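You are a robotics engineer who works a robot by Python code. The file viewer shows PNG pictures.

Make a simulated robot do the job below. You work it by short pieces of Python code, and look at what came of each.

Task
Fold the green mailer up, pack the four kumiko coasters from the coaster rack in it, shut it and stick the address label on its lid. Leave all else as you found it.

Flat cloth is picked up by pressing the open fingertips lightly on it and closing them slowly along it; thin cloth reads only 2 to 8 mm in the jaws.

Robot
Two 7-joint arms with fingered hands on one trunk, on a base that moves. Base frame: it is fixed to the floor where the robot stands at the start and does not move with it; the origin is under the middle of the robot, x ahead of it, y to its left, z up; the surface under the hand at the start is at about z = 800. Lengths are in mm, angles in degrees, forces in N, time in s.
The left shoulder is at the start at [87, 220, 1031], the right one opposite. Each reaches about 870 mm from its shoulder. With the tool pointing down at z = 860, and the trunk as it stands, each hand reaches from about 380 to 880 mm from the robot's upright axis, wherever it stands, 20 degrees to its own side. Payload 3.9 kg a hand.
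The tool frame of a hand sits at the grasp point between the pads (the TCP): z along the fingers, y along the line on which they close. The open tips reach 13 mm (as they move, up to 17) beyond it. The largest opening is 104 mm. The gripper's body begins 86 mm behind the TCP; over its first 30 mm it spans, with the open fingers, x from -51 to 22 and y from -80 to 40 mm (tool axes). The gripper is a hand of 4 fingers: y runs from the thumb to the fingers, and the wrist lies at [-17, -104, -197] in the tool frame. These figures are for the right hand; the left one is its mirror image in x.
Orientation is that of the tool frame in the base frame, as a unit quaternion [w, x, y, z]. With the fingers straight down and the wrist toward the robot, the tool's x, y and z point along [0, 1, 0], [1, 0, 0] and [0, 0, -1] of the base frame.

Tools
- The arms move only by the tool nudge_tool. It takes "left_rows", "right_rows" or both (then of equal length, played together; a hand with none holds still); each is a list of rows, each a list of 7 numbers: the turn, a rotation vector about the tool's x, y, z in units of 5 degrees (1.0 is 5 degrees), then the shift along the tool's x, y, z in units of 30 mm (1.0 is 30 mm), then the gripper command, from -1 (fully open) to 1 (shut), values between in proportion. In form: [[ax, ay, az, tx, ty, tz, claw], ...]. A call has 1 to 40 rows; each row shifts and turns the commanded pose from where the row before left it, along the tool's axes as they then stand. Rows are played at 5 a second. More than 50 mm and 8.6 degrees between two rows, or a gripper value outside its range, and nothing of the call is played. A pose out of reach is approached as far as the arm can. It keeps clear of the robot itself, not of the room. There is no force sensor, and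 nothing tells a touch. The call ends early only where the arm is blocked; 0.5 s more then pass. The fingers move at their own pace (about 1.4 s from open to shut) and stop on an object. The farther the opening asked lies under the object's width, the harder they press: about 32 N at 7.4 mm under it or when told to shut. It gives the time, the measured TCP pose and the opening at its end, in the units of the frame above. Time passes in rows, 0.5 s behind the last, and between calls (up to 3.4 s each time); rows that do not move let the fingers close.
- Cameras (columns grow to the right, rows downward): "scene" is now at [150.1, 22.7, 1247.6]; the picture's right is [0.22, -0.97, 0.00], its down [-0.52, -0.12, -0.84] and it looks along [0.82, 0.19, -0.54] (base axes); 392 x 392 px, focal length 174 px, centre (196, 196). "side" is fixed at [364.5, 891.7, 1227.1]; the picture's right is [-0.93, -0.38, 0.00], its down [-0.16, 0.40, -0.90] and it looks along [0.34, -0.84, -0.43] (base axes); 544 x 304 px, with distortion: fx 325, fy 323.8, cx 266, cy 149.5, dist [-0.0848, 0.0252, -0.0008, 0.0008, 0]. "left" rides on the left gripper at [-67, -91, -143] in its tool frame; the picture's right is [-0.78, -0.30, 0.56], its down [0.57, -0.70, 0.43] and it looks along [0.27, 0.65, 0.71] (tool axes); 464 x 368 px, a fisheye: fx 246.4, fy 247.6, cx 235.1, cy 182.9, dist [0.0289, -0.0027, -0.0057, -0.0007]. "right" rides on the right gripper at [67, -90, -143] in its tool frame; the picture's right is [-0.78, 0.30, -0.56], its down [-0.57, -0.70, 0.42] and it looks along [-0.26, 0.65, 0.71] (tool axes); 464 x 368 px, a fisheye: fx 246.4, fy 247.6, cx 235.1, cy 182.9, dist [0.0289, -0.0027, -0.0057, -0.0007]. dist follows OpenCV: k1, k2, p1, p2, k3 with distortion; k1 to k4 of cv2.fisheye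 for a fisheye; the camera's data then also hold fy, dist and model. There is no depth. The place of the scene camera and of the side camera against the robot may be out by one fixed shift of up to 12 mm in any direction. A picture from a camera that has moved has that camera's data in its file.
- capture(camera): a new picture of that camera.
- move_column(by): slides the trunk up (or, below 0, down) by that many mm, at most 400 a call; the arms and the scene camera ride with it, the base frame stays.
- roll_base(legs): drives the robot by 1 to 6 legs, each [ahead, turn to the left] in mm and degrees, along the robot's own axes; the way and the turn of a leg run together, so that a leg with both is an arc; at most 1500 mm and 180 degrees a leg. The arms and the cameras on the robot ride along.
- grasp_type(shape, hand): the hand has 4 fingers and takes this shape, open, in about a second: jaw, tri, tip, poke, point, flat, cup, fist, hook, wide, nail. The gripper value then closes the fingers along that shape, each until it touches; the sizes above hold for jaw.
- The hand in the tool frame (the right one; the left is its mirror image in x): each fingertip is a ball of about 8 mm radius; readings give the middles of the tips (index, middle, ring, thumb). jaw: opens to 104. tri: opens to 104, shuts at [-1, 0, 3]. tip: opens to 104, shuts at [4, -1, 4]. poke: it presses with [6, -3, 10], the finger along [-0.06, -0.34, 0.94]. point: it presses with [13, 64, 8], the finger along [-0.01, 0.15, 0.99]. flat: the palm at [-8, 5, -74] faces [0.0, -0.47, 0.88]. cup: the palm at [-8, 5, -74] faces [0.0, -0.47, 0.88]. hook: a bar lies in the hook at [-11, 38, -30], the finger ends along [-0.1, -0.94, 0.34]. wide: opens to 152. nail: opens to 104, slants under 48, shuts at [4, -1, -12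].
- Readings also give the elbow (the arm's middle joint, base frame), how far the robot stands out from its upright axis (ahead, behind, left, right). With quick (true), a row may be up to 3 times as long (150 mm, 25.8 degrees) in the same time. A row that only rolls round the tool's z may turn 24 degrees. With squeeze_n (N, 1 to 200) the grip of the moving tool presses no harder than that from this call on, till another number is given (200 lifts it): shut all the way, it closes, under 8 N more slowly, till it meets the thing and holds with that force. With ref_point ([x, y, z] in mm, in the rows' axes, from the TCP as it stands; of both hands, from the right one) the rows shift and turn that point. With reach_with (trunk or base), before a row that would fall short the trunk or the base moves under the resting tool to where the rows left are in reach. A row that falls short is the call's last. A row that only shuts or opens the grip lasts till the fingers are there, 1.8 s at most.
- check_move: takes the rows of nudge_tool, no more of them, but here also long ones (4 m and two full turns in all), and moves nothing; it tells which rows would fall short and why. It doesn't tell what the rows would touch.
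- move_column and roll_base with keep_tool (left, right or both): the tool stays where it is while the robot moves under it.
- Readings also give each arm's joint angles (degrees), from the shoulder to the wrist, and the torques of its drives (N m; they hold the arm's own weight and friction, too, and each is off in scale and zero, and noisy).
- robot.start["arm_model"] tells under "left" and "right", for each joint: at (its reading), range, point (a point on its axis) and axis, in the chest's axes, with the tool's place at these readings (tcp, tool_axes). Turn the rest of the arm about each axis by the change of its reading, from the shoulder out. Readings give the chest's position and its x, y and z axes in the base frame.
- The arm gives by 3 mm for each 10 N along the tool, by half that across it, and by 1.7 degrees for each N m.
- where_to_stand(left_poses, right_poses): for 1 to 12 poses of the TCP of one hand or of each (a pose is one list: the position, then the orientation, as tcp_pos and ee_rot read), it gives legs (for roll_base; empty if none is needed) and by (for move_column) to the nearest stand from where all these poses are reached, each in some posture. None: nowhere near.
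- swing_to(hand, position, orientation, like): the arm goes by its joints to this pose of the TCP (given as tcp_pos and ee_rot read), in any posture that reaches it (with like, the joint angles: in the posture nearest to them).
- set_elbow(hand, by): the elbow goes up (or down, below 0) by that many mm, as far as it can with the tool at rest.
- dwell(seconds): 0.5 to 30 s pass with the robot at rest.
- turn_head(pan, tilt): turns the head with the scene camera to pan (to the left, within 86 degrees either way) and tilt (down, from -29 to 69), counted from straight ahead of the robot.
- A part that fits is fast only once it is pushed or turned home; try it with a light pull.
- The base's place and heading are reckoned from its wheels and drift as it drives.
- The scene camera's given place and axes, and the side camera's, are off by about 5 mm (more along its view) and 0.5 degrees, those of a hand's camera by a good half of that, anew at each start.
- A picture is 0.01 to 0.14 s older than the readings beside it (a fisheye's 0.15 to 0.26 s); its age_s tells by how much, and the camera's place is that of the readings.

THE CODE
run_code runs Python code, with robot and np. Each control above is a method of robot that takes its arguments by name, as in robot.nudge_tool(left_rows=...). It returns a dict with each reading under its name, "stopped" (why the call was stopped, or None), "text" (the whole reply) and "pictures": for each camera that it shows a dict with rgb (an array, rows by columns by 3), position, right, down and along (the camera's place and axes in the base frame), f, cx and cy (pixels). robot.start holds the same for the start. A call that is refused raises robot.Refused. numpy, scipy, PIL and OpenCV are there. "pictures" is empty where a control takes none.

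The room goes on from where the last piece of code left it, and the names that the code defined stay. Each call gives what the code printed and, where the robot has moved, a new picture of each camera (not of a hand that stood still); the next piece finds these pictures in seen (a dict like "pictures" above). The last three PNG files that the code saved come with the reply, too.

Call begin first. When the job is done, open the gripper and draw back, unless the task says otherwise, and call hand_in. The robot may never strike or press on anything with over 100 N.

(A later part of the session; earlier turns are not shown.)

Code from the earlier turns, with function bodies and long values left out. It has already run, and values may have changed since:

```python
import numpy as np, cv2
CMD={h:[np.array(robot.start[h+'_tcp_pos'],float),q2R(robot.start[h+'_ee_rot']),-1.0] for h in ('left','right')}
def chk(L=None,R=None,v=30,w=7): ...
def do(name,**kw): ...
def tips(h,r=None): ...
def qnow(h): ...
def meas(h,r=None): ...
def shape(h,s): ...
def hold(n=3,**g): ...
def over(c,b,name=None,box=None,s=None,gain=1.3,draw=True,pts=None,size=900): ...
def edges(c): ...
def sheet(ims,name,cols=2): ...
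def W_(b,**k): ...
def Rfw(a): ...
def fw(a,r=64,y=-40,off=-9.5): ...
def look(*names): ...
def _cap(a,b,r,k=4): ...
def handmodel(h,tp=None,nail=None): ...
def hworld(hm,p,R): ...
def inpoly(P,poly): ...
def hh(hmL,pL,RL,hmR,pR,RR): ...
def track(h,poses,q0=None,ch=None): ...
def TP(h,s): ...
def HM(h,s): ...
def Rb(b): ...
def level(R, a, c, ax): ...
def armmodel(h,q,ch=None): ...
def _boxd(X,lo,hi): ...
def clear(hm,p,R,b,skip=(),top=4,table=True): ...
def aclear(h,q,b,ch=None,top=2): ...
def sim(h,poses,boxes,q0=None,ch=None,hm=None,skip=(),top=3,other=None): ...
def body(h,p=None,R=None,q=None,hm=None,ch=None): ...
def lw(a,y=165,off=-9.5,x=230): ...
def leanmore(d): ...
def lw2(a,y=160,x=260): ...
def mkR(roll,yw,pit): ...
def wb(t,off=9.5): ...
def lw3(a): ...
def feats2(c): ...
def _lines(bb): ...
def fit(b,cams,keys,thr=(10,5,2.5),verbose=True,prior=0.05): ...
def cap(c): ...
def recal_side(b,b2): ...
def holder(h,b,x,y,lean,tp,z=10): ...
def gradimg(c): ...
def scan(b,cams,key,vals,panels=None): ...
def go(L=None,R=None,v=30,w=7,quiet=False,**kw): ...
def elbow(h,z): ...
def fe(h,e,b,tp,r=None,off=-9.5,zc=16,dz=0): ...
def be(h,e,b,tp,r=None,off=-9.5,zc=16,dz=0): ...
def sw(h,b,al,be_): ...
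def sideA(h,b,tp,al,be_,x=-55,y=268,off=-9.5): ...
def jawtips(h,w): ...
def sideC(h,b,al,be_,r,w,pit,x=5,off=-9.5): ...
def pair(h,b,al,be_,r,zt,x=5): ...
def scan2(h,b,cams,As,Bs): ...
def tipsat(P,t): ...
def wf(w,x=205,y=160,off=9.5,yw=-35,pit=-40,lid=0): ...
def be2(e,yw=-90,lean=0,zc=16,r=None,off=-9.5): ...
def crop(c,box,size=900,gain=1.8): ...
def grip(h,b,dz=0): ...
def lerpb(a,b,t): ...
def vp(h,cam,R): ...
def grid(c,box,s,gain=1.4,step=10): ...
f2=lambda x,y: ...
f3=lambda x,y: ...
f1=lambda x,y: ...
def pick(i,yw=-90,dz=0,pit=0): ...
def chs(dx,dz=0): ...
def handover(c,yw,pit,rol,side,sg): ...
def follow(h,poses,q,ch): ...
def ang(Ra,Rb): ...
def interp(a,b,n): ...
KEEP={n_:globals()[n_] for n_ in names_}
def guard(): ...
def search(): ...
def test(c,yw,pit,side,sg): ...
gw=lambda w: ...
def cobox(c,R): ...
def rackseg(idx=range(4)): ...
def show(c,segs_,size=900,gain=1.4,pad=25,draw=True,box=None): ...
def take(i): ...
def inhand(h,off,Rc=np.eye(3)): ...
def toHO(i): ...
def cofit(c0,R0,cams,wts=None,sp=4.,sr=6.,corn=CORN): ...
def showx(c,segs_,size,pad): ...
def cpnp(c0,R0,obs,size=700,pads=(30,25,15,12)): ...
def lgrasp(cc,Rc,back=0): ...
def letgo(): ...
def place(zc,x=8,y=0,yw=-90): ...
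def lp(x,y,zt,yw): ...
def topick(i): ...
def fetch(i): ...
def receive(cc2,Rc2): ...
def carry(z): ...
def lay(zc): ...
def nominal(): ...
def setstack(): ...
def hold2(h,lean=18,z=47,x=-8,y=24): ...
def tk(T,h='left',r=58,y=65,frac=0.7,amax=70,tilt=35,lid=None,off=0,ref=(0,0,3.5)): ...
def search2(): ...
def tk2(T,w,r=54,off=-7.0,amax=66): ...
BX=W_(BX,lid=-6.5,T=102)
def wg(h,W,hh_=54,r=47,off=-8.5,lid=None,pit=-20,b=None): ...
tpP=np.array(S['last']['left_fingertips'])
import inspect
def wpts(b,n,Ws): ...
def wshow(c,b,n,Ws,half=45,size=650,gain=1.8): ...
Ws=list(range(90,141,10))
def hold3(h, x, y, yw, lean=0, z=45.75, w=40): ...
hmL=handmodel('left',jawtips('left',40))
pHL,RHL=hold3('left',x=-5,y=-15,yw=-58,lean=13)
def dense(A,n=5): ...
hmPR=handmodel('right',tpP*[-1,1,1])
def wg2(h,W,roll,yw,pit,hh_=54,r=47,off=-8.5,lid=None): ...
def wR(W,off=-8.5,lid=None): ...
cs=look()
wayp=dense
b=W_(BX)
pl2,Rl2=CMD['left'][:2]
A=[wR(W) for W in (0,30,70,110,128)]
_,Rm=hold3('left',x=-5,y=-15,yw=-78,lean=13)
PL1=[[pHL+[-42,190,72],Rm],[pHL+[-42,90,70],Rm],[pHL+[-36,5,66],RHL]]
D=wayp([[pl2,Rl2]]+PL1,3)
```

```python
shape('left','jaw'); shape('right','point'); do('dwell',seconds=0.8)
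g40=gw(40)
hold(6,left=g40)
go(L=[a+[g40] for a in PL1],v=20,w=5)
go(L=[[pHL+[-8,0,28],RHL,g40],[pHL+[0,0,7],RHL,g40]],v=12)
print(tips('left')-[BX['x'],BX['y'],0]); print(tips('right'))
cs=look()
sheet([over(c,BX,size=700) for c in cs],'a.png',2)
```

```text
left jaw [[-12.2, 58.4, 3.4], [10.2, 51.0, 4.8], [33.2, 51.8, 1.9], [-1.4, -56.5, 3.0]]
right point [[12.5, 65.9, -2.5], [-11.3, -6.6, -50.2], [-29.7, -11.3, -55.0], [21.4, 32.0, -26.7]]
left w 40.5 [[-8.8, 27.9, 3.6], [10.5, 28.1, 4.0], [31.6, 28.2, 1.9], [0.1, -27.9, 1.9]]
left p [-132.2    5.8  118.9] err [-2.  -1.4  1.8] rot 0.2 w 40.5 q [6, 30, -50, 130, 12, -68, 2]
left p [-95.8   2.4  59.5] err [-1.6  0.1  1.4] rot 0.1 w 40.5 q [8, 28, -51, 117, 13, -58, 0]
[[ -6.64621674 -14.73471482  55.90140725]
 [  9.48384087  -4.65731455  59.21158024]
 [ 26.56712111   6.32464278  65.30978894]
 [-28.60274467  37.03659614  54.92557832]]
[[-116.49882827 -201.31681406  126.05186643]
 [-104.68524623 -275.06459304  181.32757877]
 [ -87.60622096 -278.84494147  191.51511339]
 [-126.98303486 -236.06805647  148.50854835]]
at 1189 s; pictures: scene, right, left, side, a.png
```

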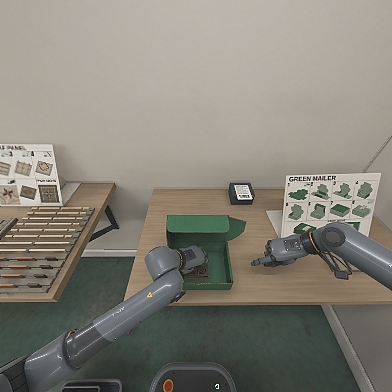

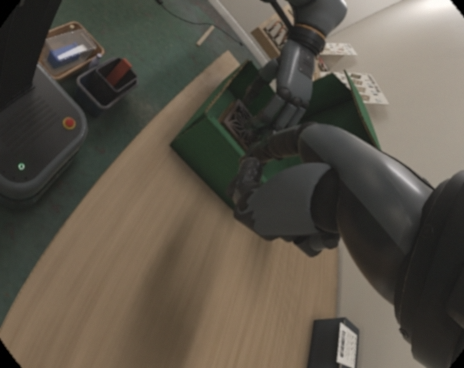

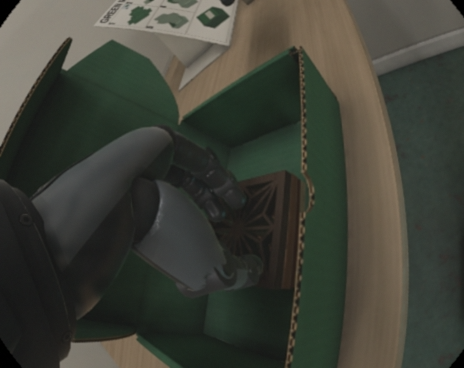

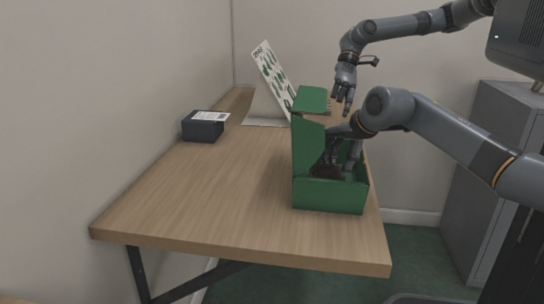

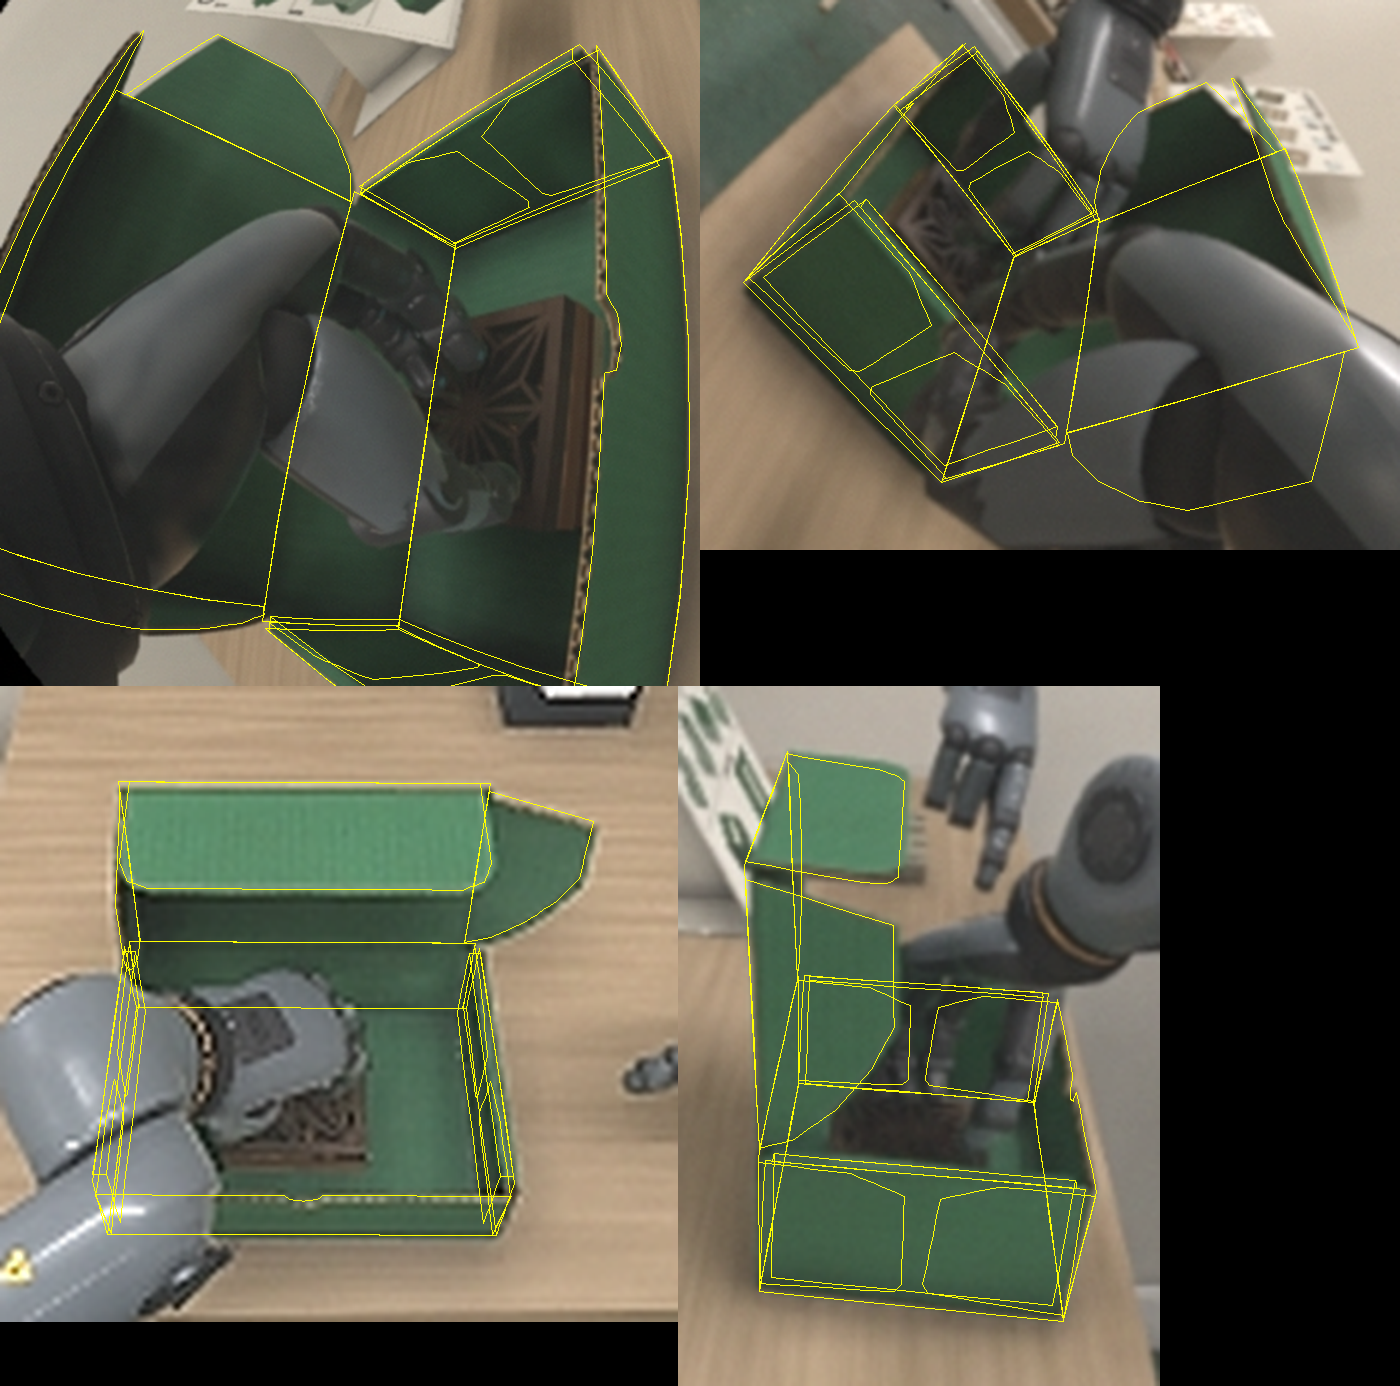

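```python
pHL=pHL+[5,-7,0]
go(L=[[pHL+[0,0,6],RHL,g40]],v=6)
tL0=None
import copy
r=go(L=[[pHL+[0,0,-4],RHL,g40]],v=4)
r=go(L=[[pHL+[0,0,-9],RHL,g40]],v=4)
print(tpP)
p_,R_=meas('right'); print(np.round((tips('right')-p_)@R_,1))
pw,Rw,_=wR(0,off=-22,lid=-2)[0]
CMD['right'][2]=-1
go(R=[[pw+[-100,-70,20],Rw,-1],[pw+[-5,-60,5],Rw,-1]],v=20,w=5)
go(R=[[pw,Rw,-1]],v=12)
p_,R_=meas('right'); print(np.round((tips('right')-p_)@R_,1))
cs=look()
sheet([over(c,BX,size=700) for c in cs],'a.png',2)
```

```text
left p [-89.9  -5.5  58.2] err [-0.7 -0.7  1.1] rot 0.2 w 40.5 q [9, 27, -51, 115, 13, -58, 0]
left p [-91.1  -6.7  52.8] err [-1.8 -1.9  5.7] rot 0.3 w 40.5 q [9, 26, -52, 114, 12, -57, 0]
left p [-91.   -7.3  53.7] err [-1.8 -2.5 11.6] rot 0.3 w 41.5 q [9, 26, -52, 114, 12, -57, 0]
[[-11.2  60.6   1.9]
 [ 10.9  -7.4 -55.8]
 [ 30.1  -9.9 -60.8]
 [-18.7  29.4 -26.4]]
[[ 13.3  63.3   0.3]
 [-11.2  -7.  -55.3]
 [-30.2 -10.4 -61.4]
 [ 18.2  30.2 -26.2]]
right p [  17.1 -291.5  117.4] err [-1.1 -0.1  0.9] rot 0.3 w 95.8 q [33, 51, -23, 63, 115, -85, -75]
right p [  22.8 -232.2  113.3] err [-0.4 -0.7  1.8] rot 0.2 w 95.8 q [32, 48, -25, 71, 112, -79, -69]
[[ 13.3  63.3   0.3]
 [-11.2  -7.  -55.3]
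 [-30.2 -10.4 -61.4]
 [ 18.2  30.2 -26.2]]
at 1197 s; pictures: scene, right, left, side, a.png
```

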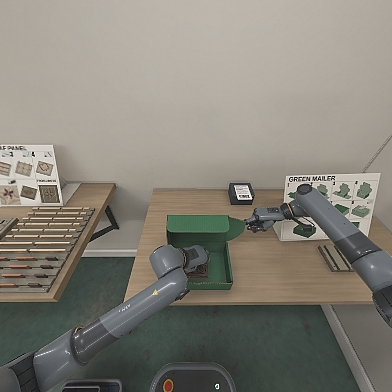

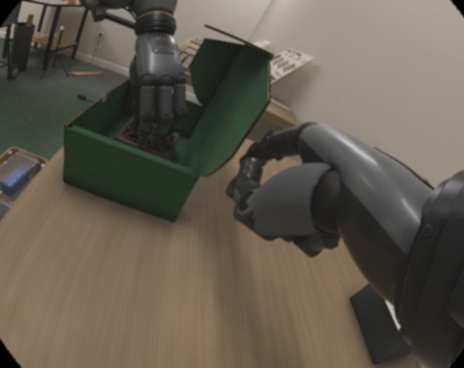

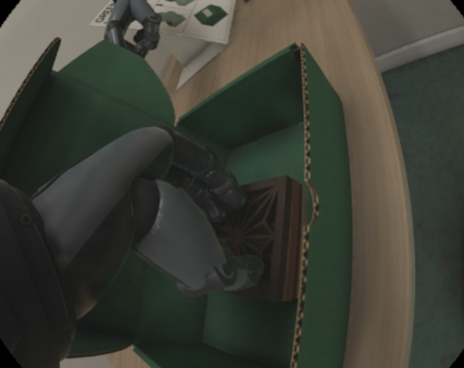

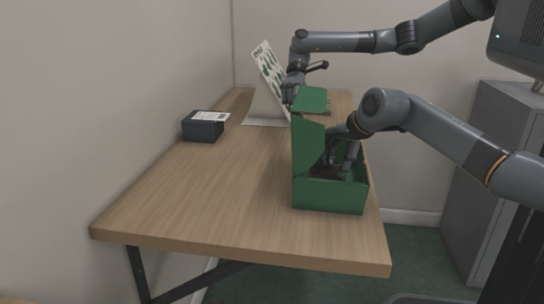

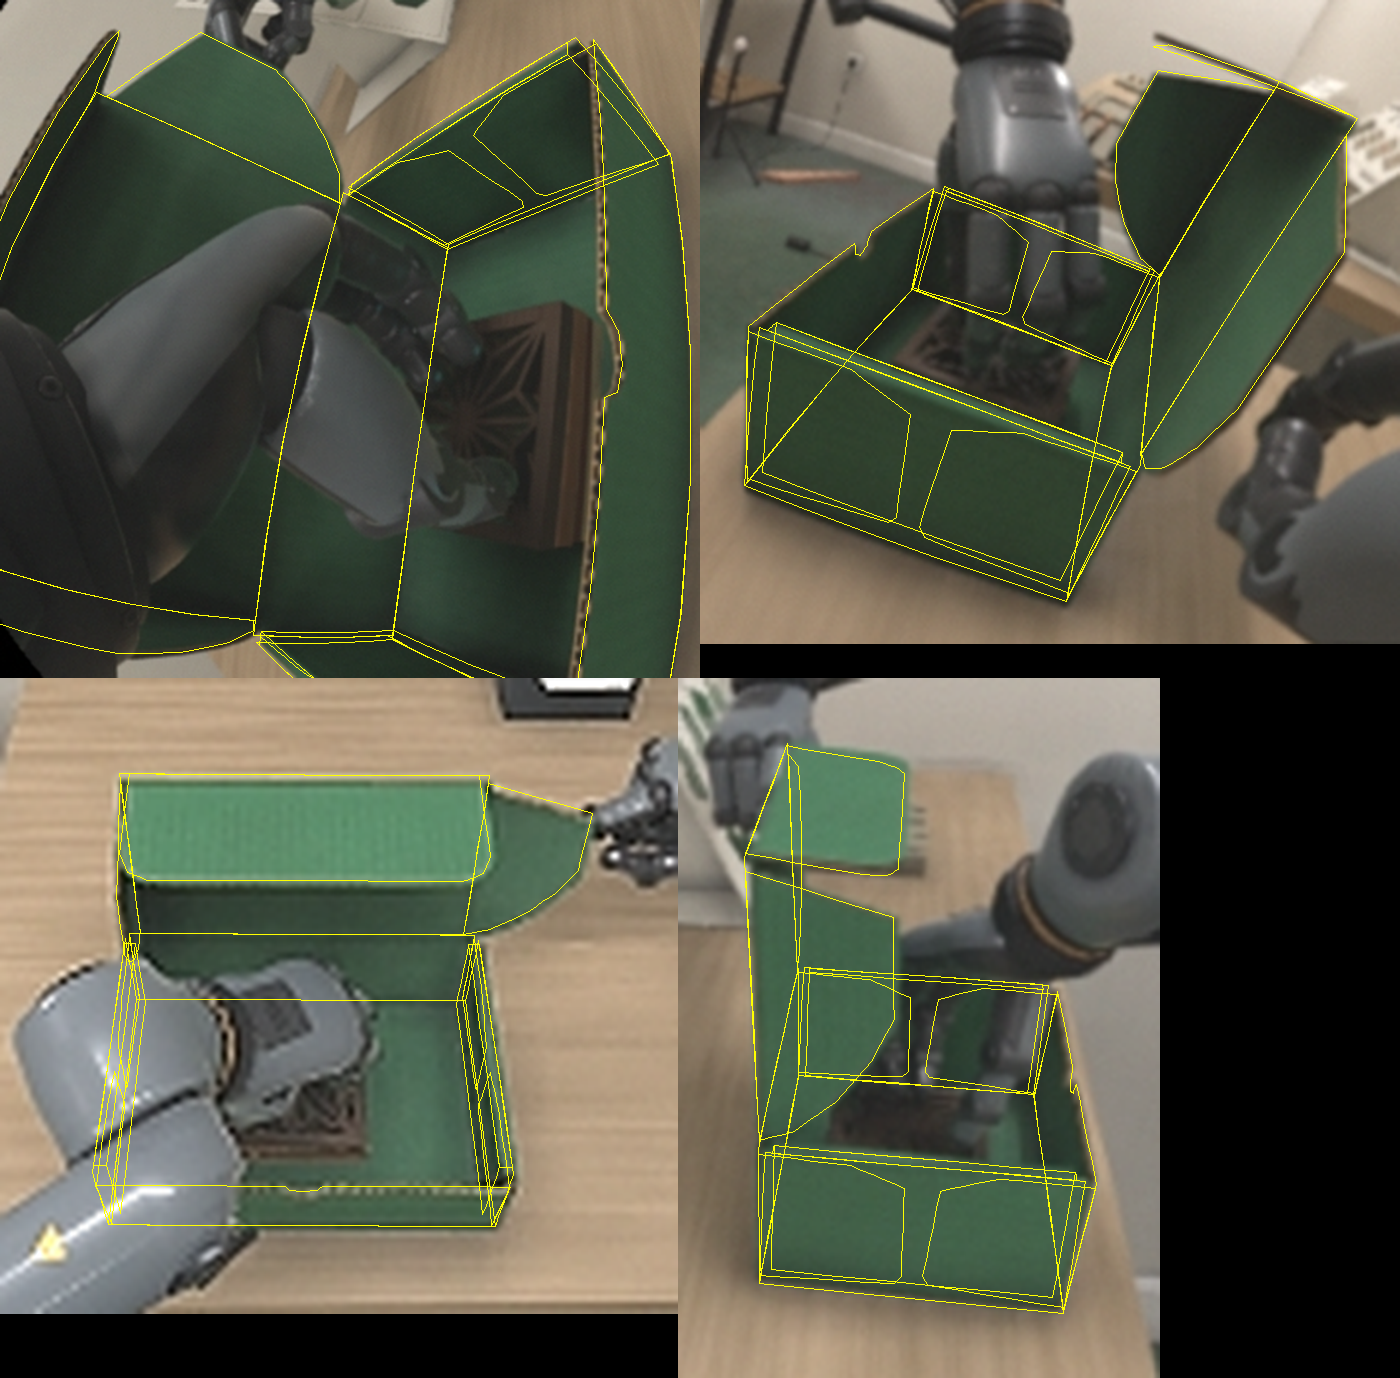

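```python
tpP_left=tpP.copy()
tpP=((tips('right')-p_)@R_)*[-1,1,1]
P=[wR(W)[0] for W in np.arange(0,51,10)]
go(R=P,v=9,w=4)
cs=look()
b=W_(BX,WR=50,lid=6)
b['lid']=scan(b,[cs[2],cs[3]],'lid',np.arange(-12,18,1.))
sheet([over(c,b,size=700) for c in cs],'a.png',2)
```

```text
right p [ -28.9 -221.5  110.8] err [ 0.6 -2.   0.9] rot 0.4 w 95.8 q [19, 55, -22, 91, 112, -70, -73]
lid best 12.0 per cam [np.float64(12.0), np.float64(12.0)]
at 1201 s; pictures: scene, right, side, a.png
```

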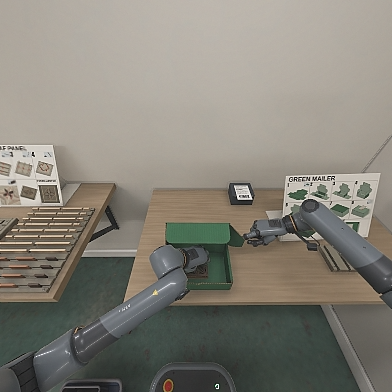

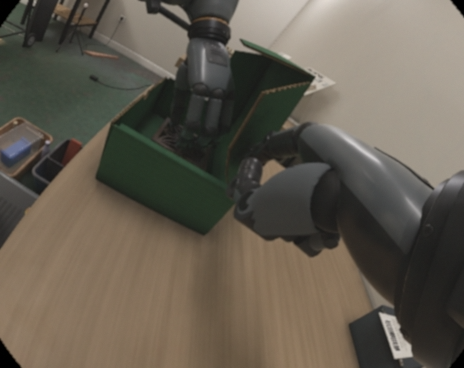

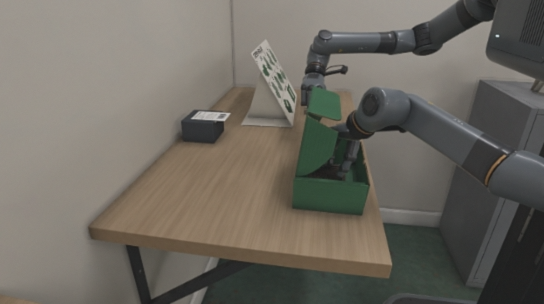

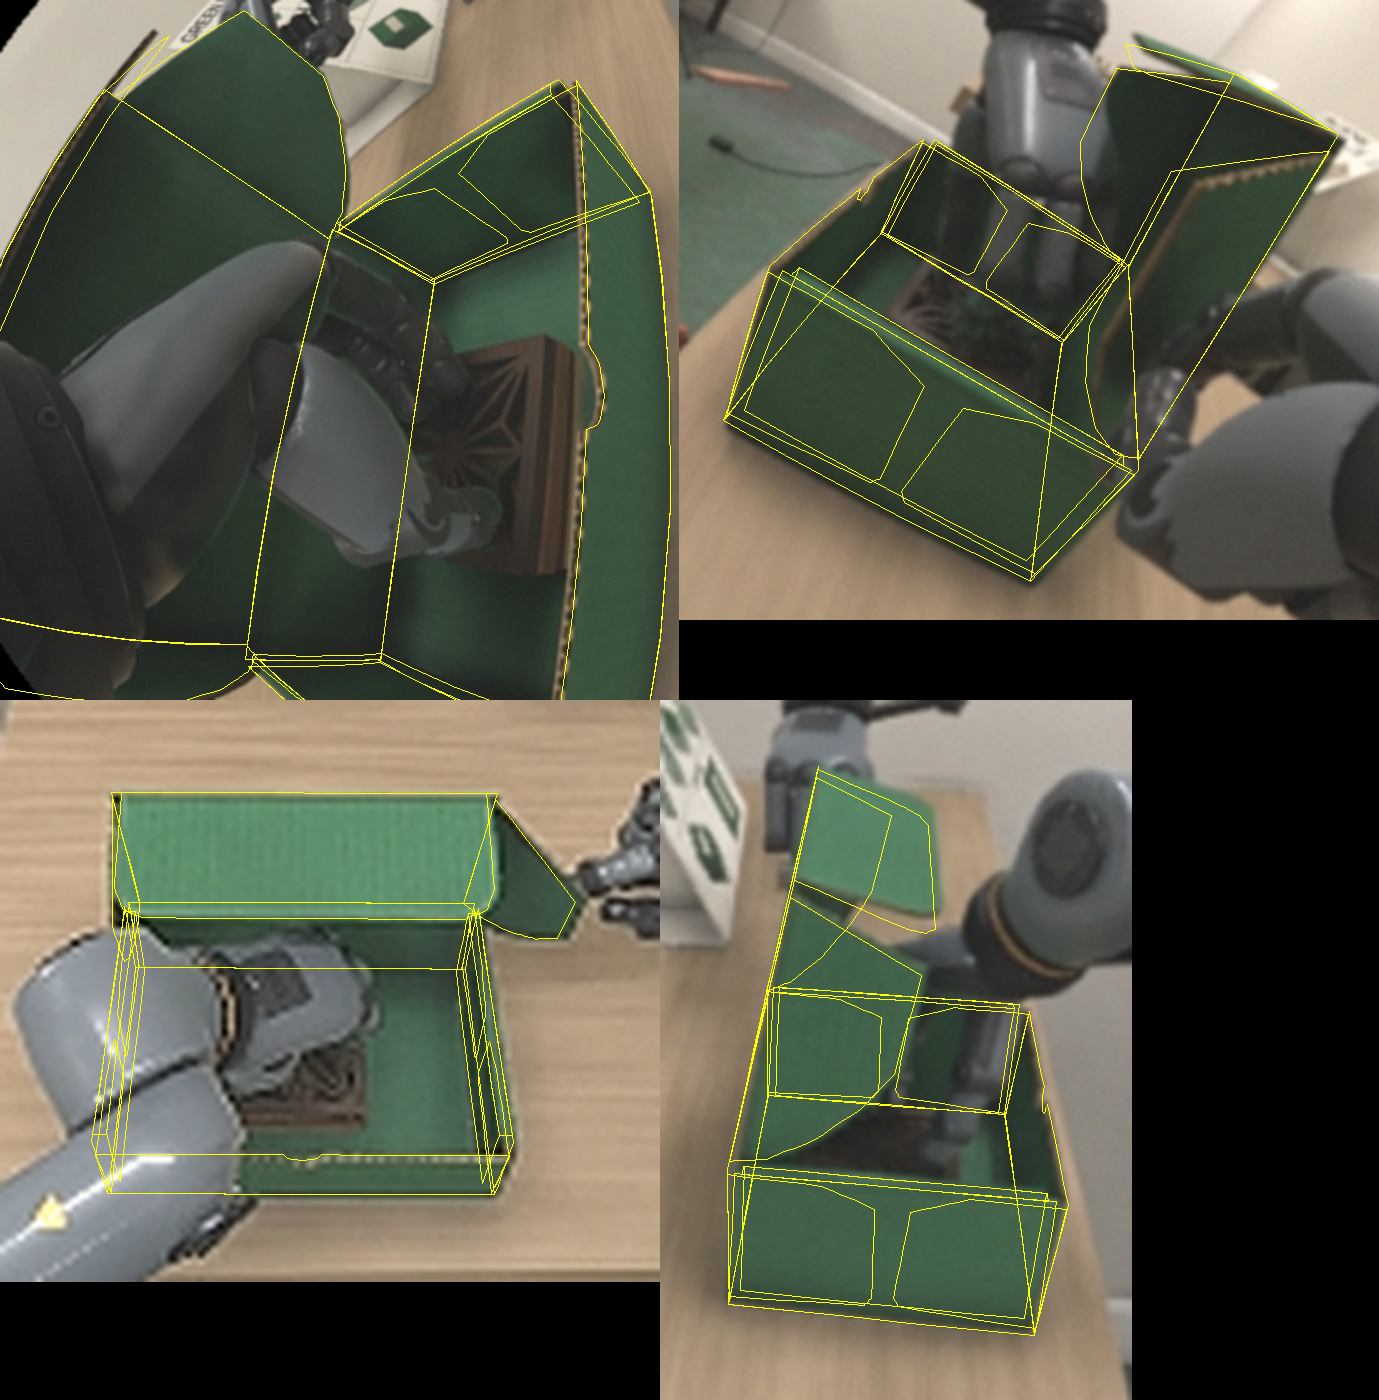

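```python
P=[wR(W,lid=l)[0] for W,l in [(60,7),(70,7),(80,7),(90,7),(100,6),(110,6),(116,5)]]
go(R=P,v=9,w=4)
cs=look()
b=W_(BX,WR=116,lid=6)
b['lid']=scan(b,[cs[2],cs[3]],'lid',np.arange(-12,18,1.))
sheet([over(c,b,size=700) for c in cs],'b.png',2)
sheet([wshow(c,b,'WR',Ws,half=h) for c,h in zip(cs[:3],(55,45,25))],'a.png',3)
```

```text
right p [ -54.7 -169.9  111.2] err [-0.3 -0.8  0.5] rot 0.5 w 95.8 q [8, 59, -23, 112, 101, -48, -57]
lid best 7.0 per cam [np.float64(9.0), np.float64(7.0)]
at 1203 s; pictures: scene, right, side, b.png, a.png
```

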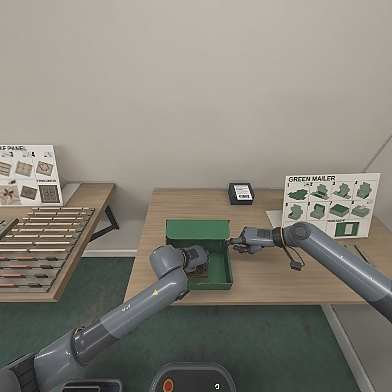

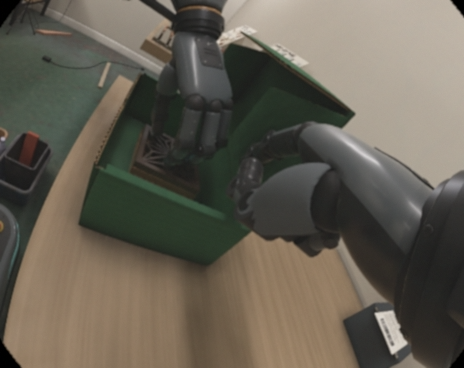

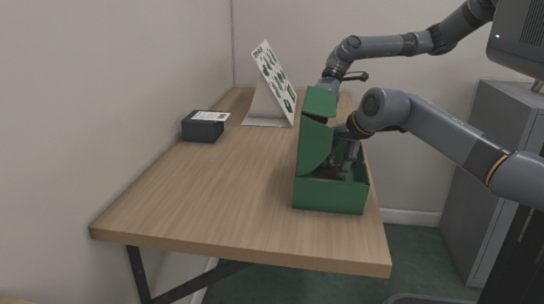

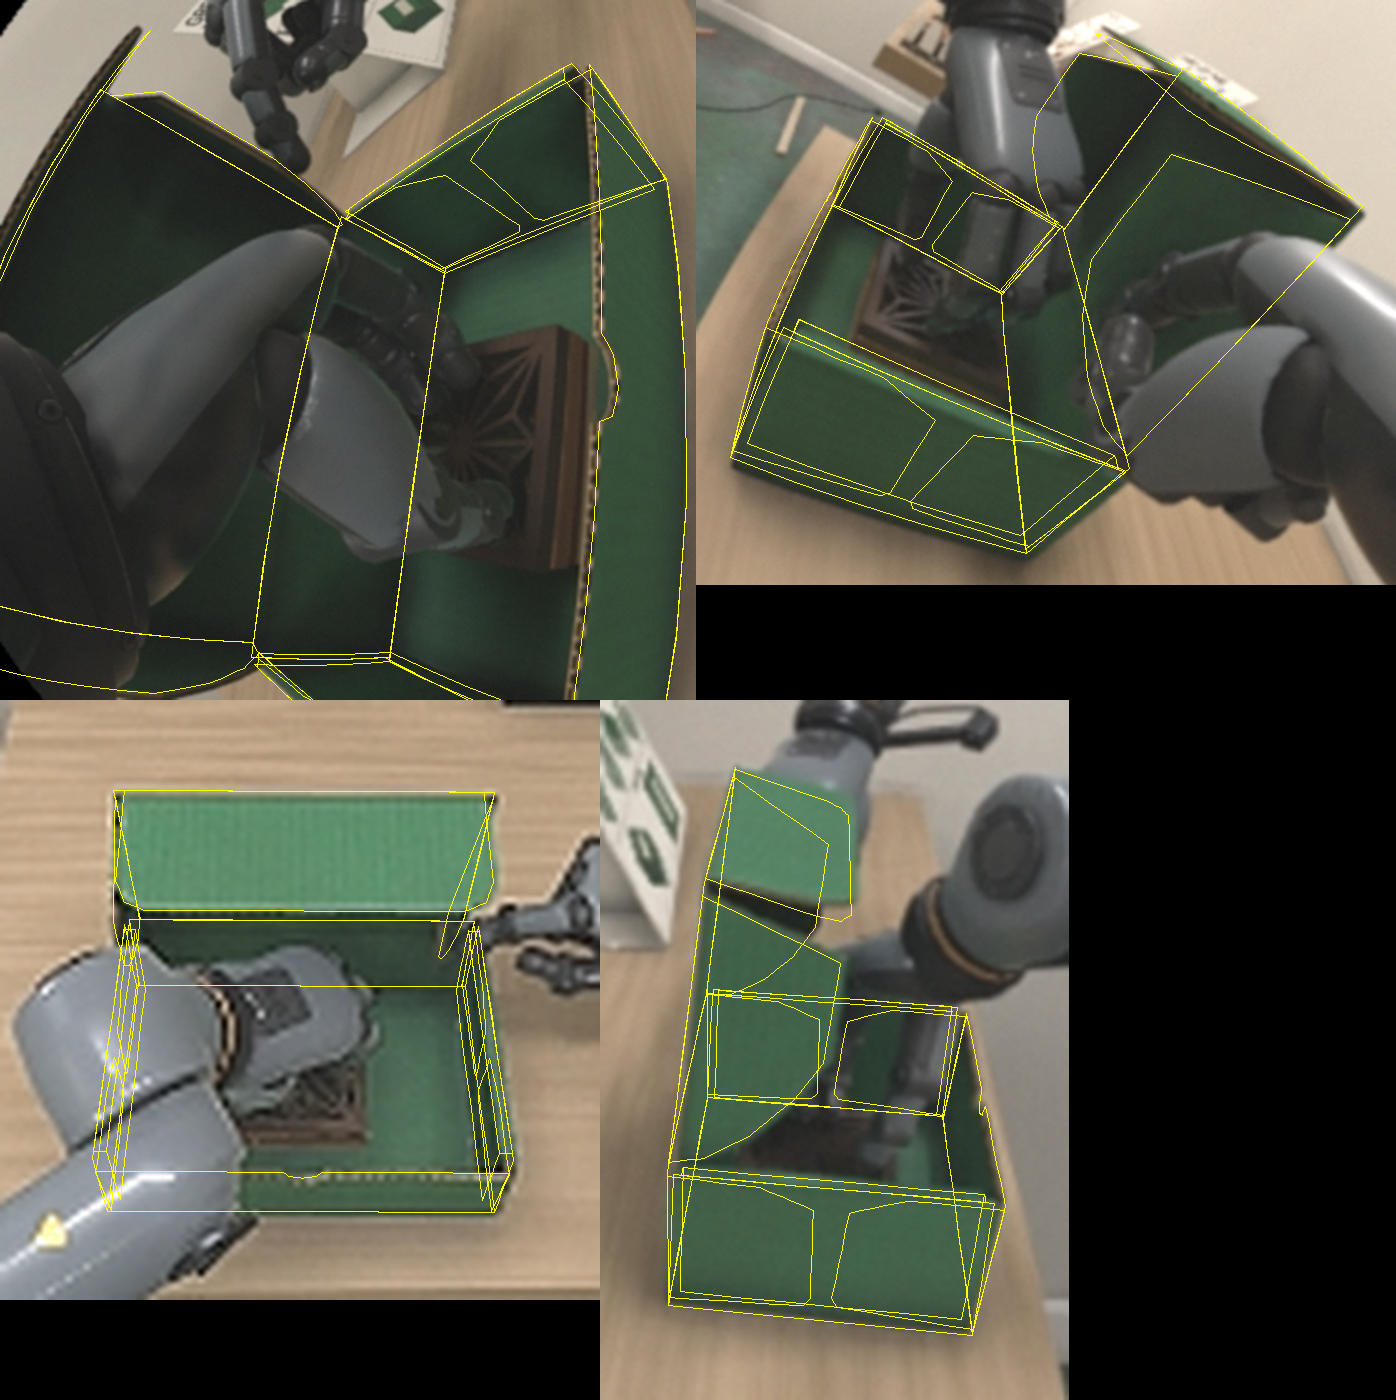

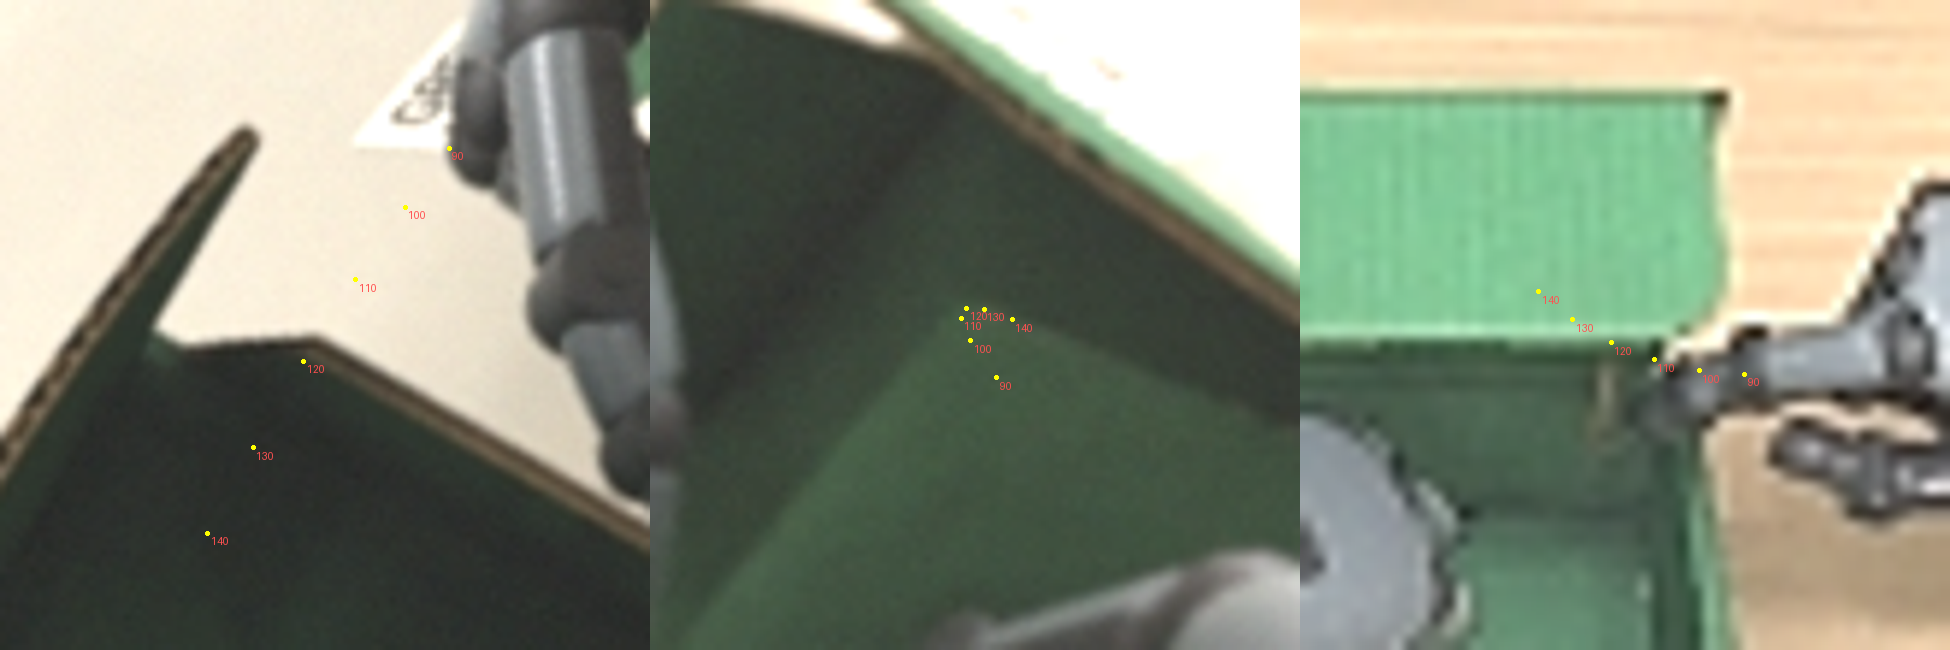

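```python
P=[wR(W,lid=l)[0] for W,l in [(121,4),(126,2.5),(131,1)]]
go(R=P,v=7,w=4)
cs=look()
b=W_(BX,WR=130,lid=2)
b['lid']=scan(b,[cs[2],cs[3]],'lid',np.arange(-12,18,1.))
ims=[wshow(c,b,'WR',Ws,half=h) for c,h in zip(cs[:3],(55,45,25))]
P=[wR(W,lid=l)[0] for W,l in [(118,2),(104,2),(90,2),(78,1),(66,0)]]
go(R=P,v=10,w=5); do('dwell',seconds=0.6)
cs=look()
b=W_(BX,WR=94,lid=2)
b['lid']=scan(b,[cs[2],cs[3]],'lid',np.arange(-12,18,1.))
b['T']=scan(b,[cs[0],cs[1],cs[3]],'T',np.arange(88,108,1.))
ims+=[wshow(c,b,'WR',list(range(70,111,10)),half=h) for c,h in zip(cs[:3],(55,45,25))]
sheet([over(c,b,size=700) for c in cs],'b.png',2)
sheet(ims,'a.png',3)
```

```text
right p [ -49.9 -157.8  115.5] err [-0.7 -0.7  1.8] rot 0.3 w 0.0 q [8, 59, -25, 114, 96, -44, -50]
lid best -3.0 per cam [np.float64(-1.0), np.float64(-4.0)]
right p [ -32.2 -210.   114. ] err [-0.5 -0.9 -0.3] rot 0.5 w 96.2 q [17, 56, -21, 96, 111, -67, -72]
lid best -4.0 per cam [np.float64(-2.0), np.float64(-4.0)]
T best 99.0 per cam [np.float64(103.0), np.float64(102.0), np.float64(97.0)]
at 1209 s; pictures: scene, right, side, b.png, a.png
```

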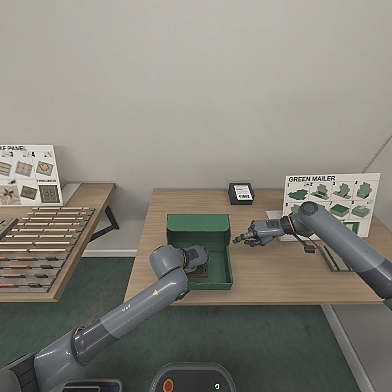

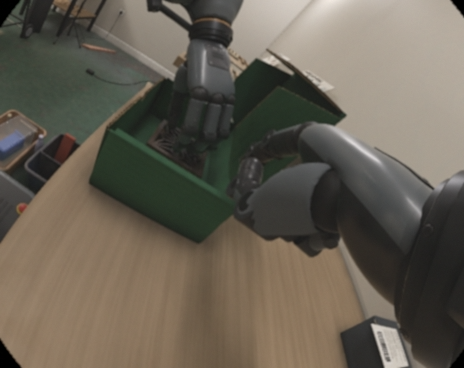

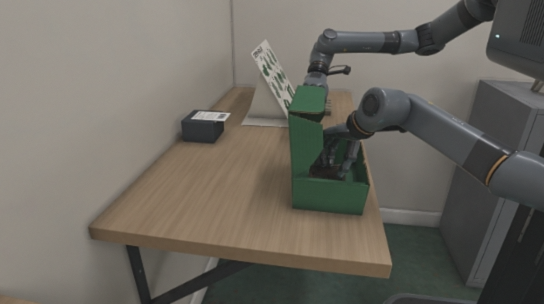

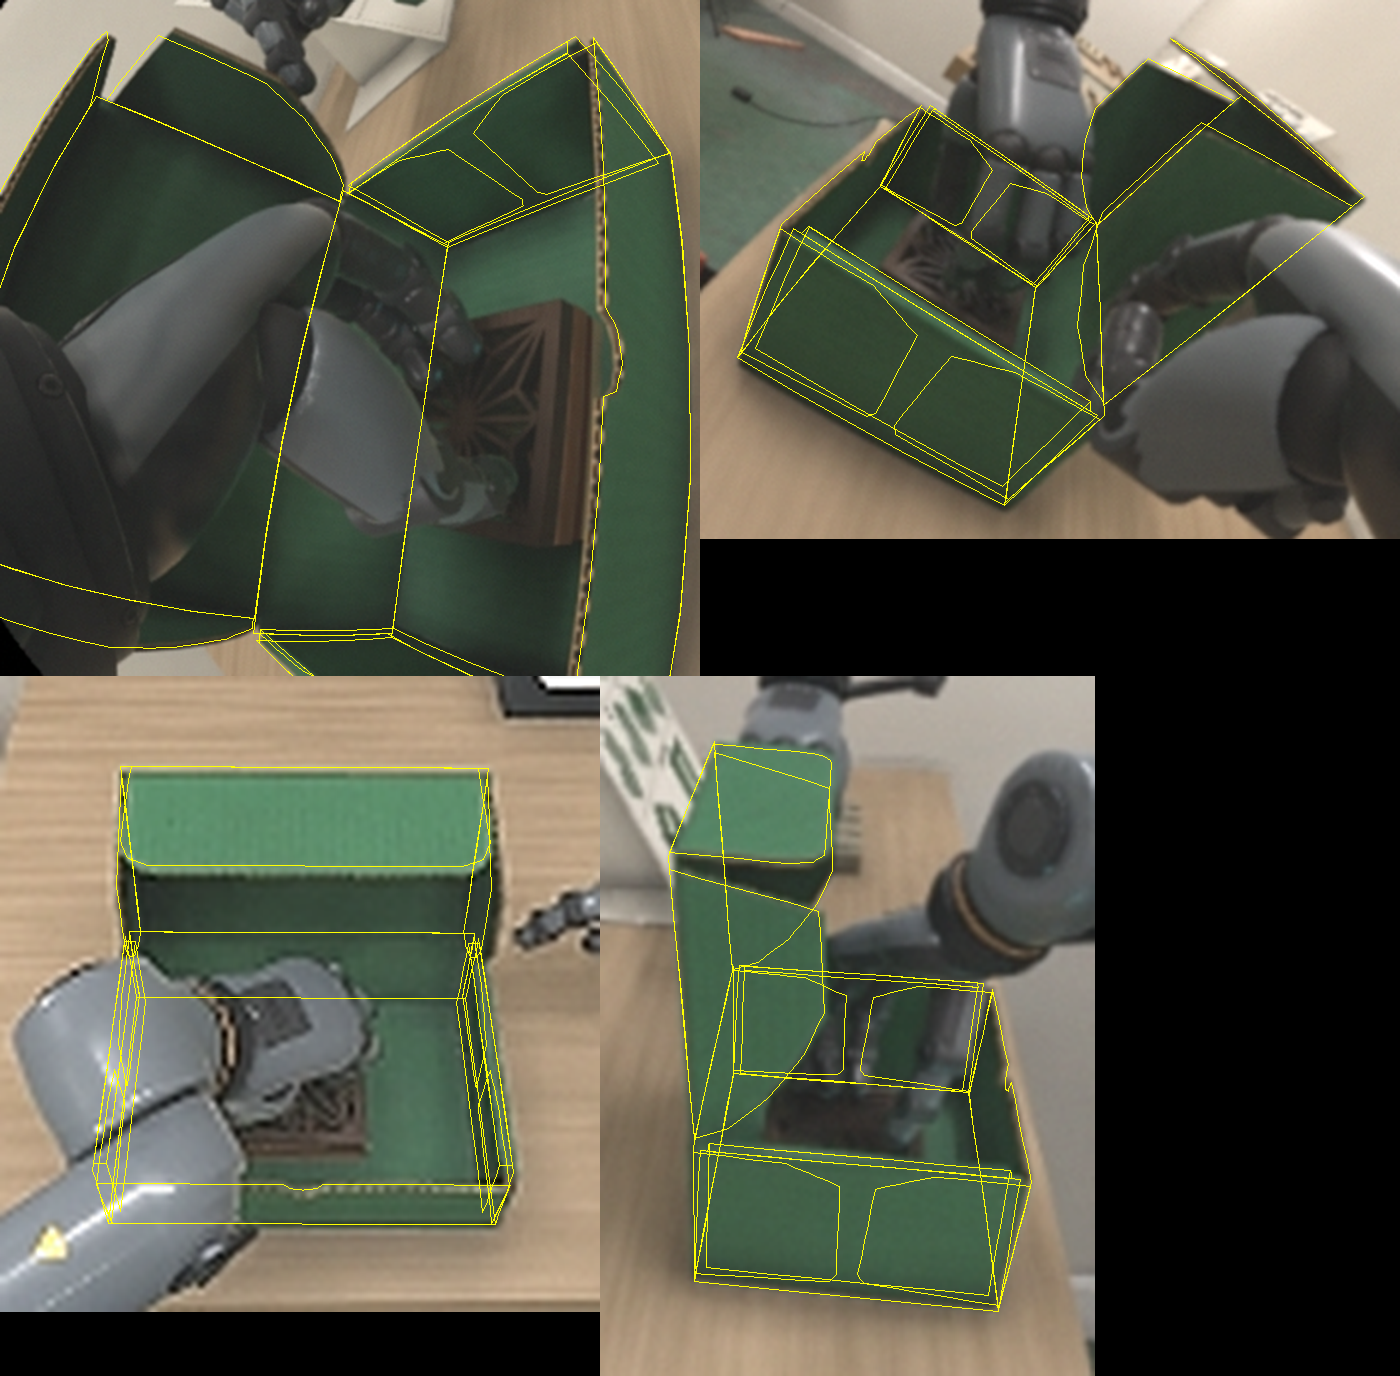

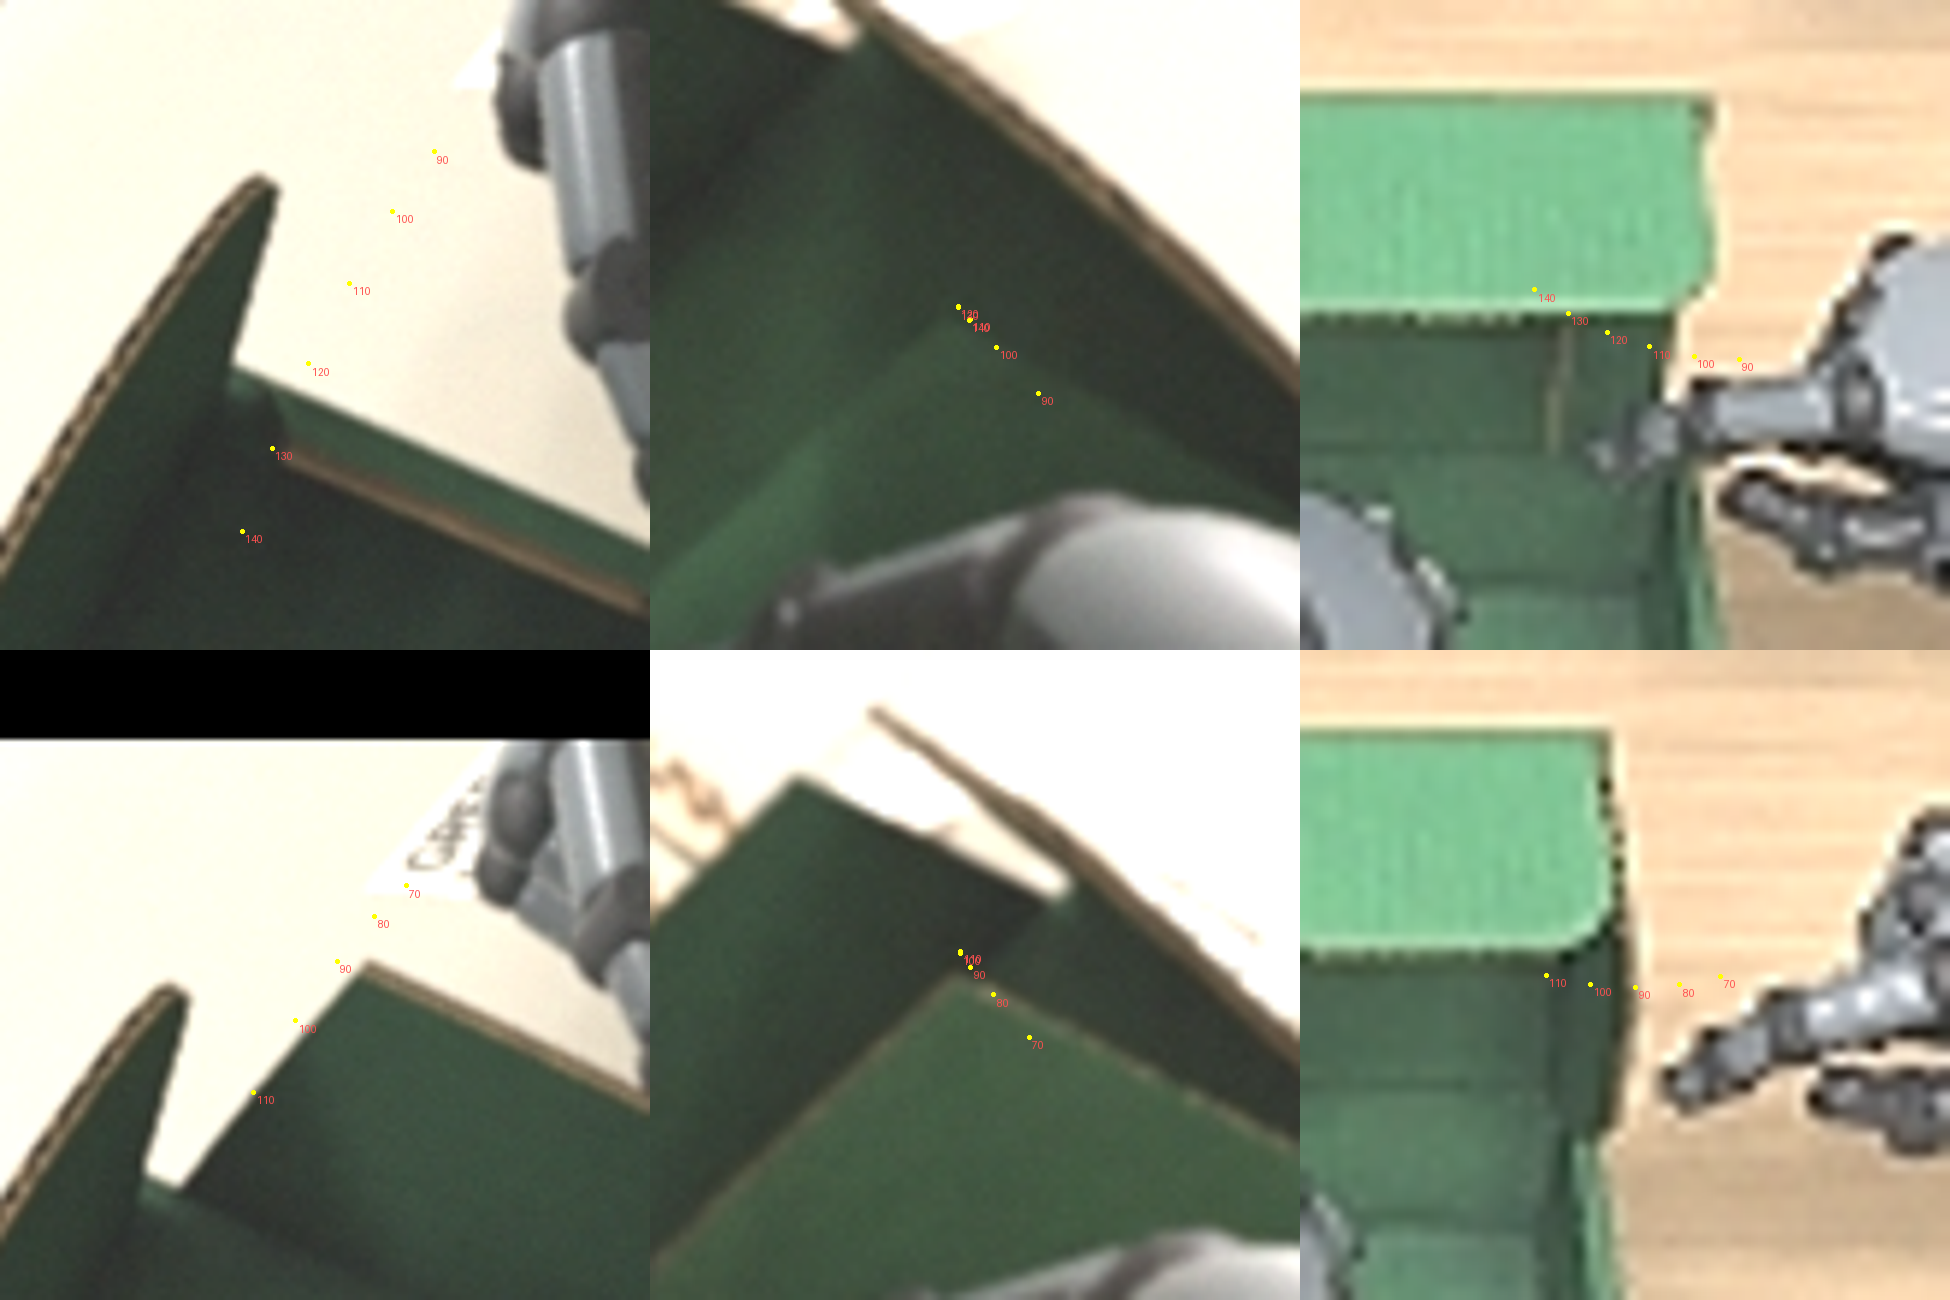

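```python
P=[wR(W,lid=l)[0] for W,l in [(78,-1),(92,-2),(106,-2),(120,-2),(128,-3),(133,-4)]]
go(R=P,v=9,w=5)
cs=look()
b=W_(BX,WR=134,lid=-6)
b['lid']=scan(b,[cs[2],cs[3]],'lid',np.arange(-16,8,1.))
ims=[wshow(c,b,'WR',Ws,half=h) for c,h in zip(cs[:3],(55,45,25))]
P=[wR(W,lid=l)[0] for W,l in [(120,-3),(104,-3),(90,-3),(78,-3),(66,-3)]]
go(R=P,v=10,w=5); do('dwell',seconds=0.6)
cs=look()
b=W_(BX,WR=94,lid=-5,T=100)
b['lid']=scan(b,[cs[2],cs[3]],'lid',np.arange(-16,8,1.))
ims+=[wshow(c,b,'WR',list(range(70,111,10)),half=h) for c,h in zip(cs[:3],(55,45,25))]
sheet([over(c,b,size=700) for c in cs],'b.png',2)
sheet(ims,'a.png',3)
```

```text
right p [ -43.3 -156.2  117.3] err [-0.  -0.5  0.4] rot 0.4 w 96.2 q [10, 59, -26, 113, 96, -44, -50]
lid best -7.0 per cam [np.float64(-4.0), np.float64(-7.0)]
right p [ -30.3 -210.4  115.7] err [-1.7 -1.3 -0.5] rot 0.5 w 96.0 q [17, 56, -22, 95, 112, -67, -72]
lid best -6.0 per cam [np.float64(-4.0), np.float64(-7.0)]
at 1215 s; pictures: scene, side, b.png, a.png
```

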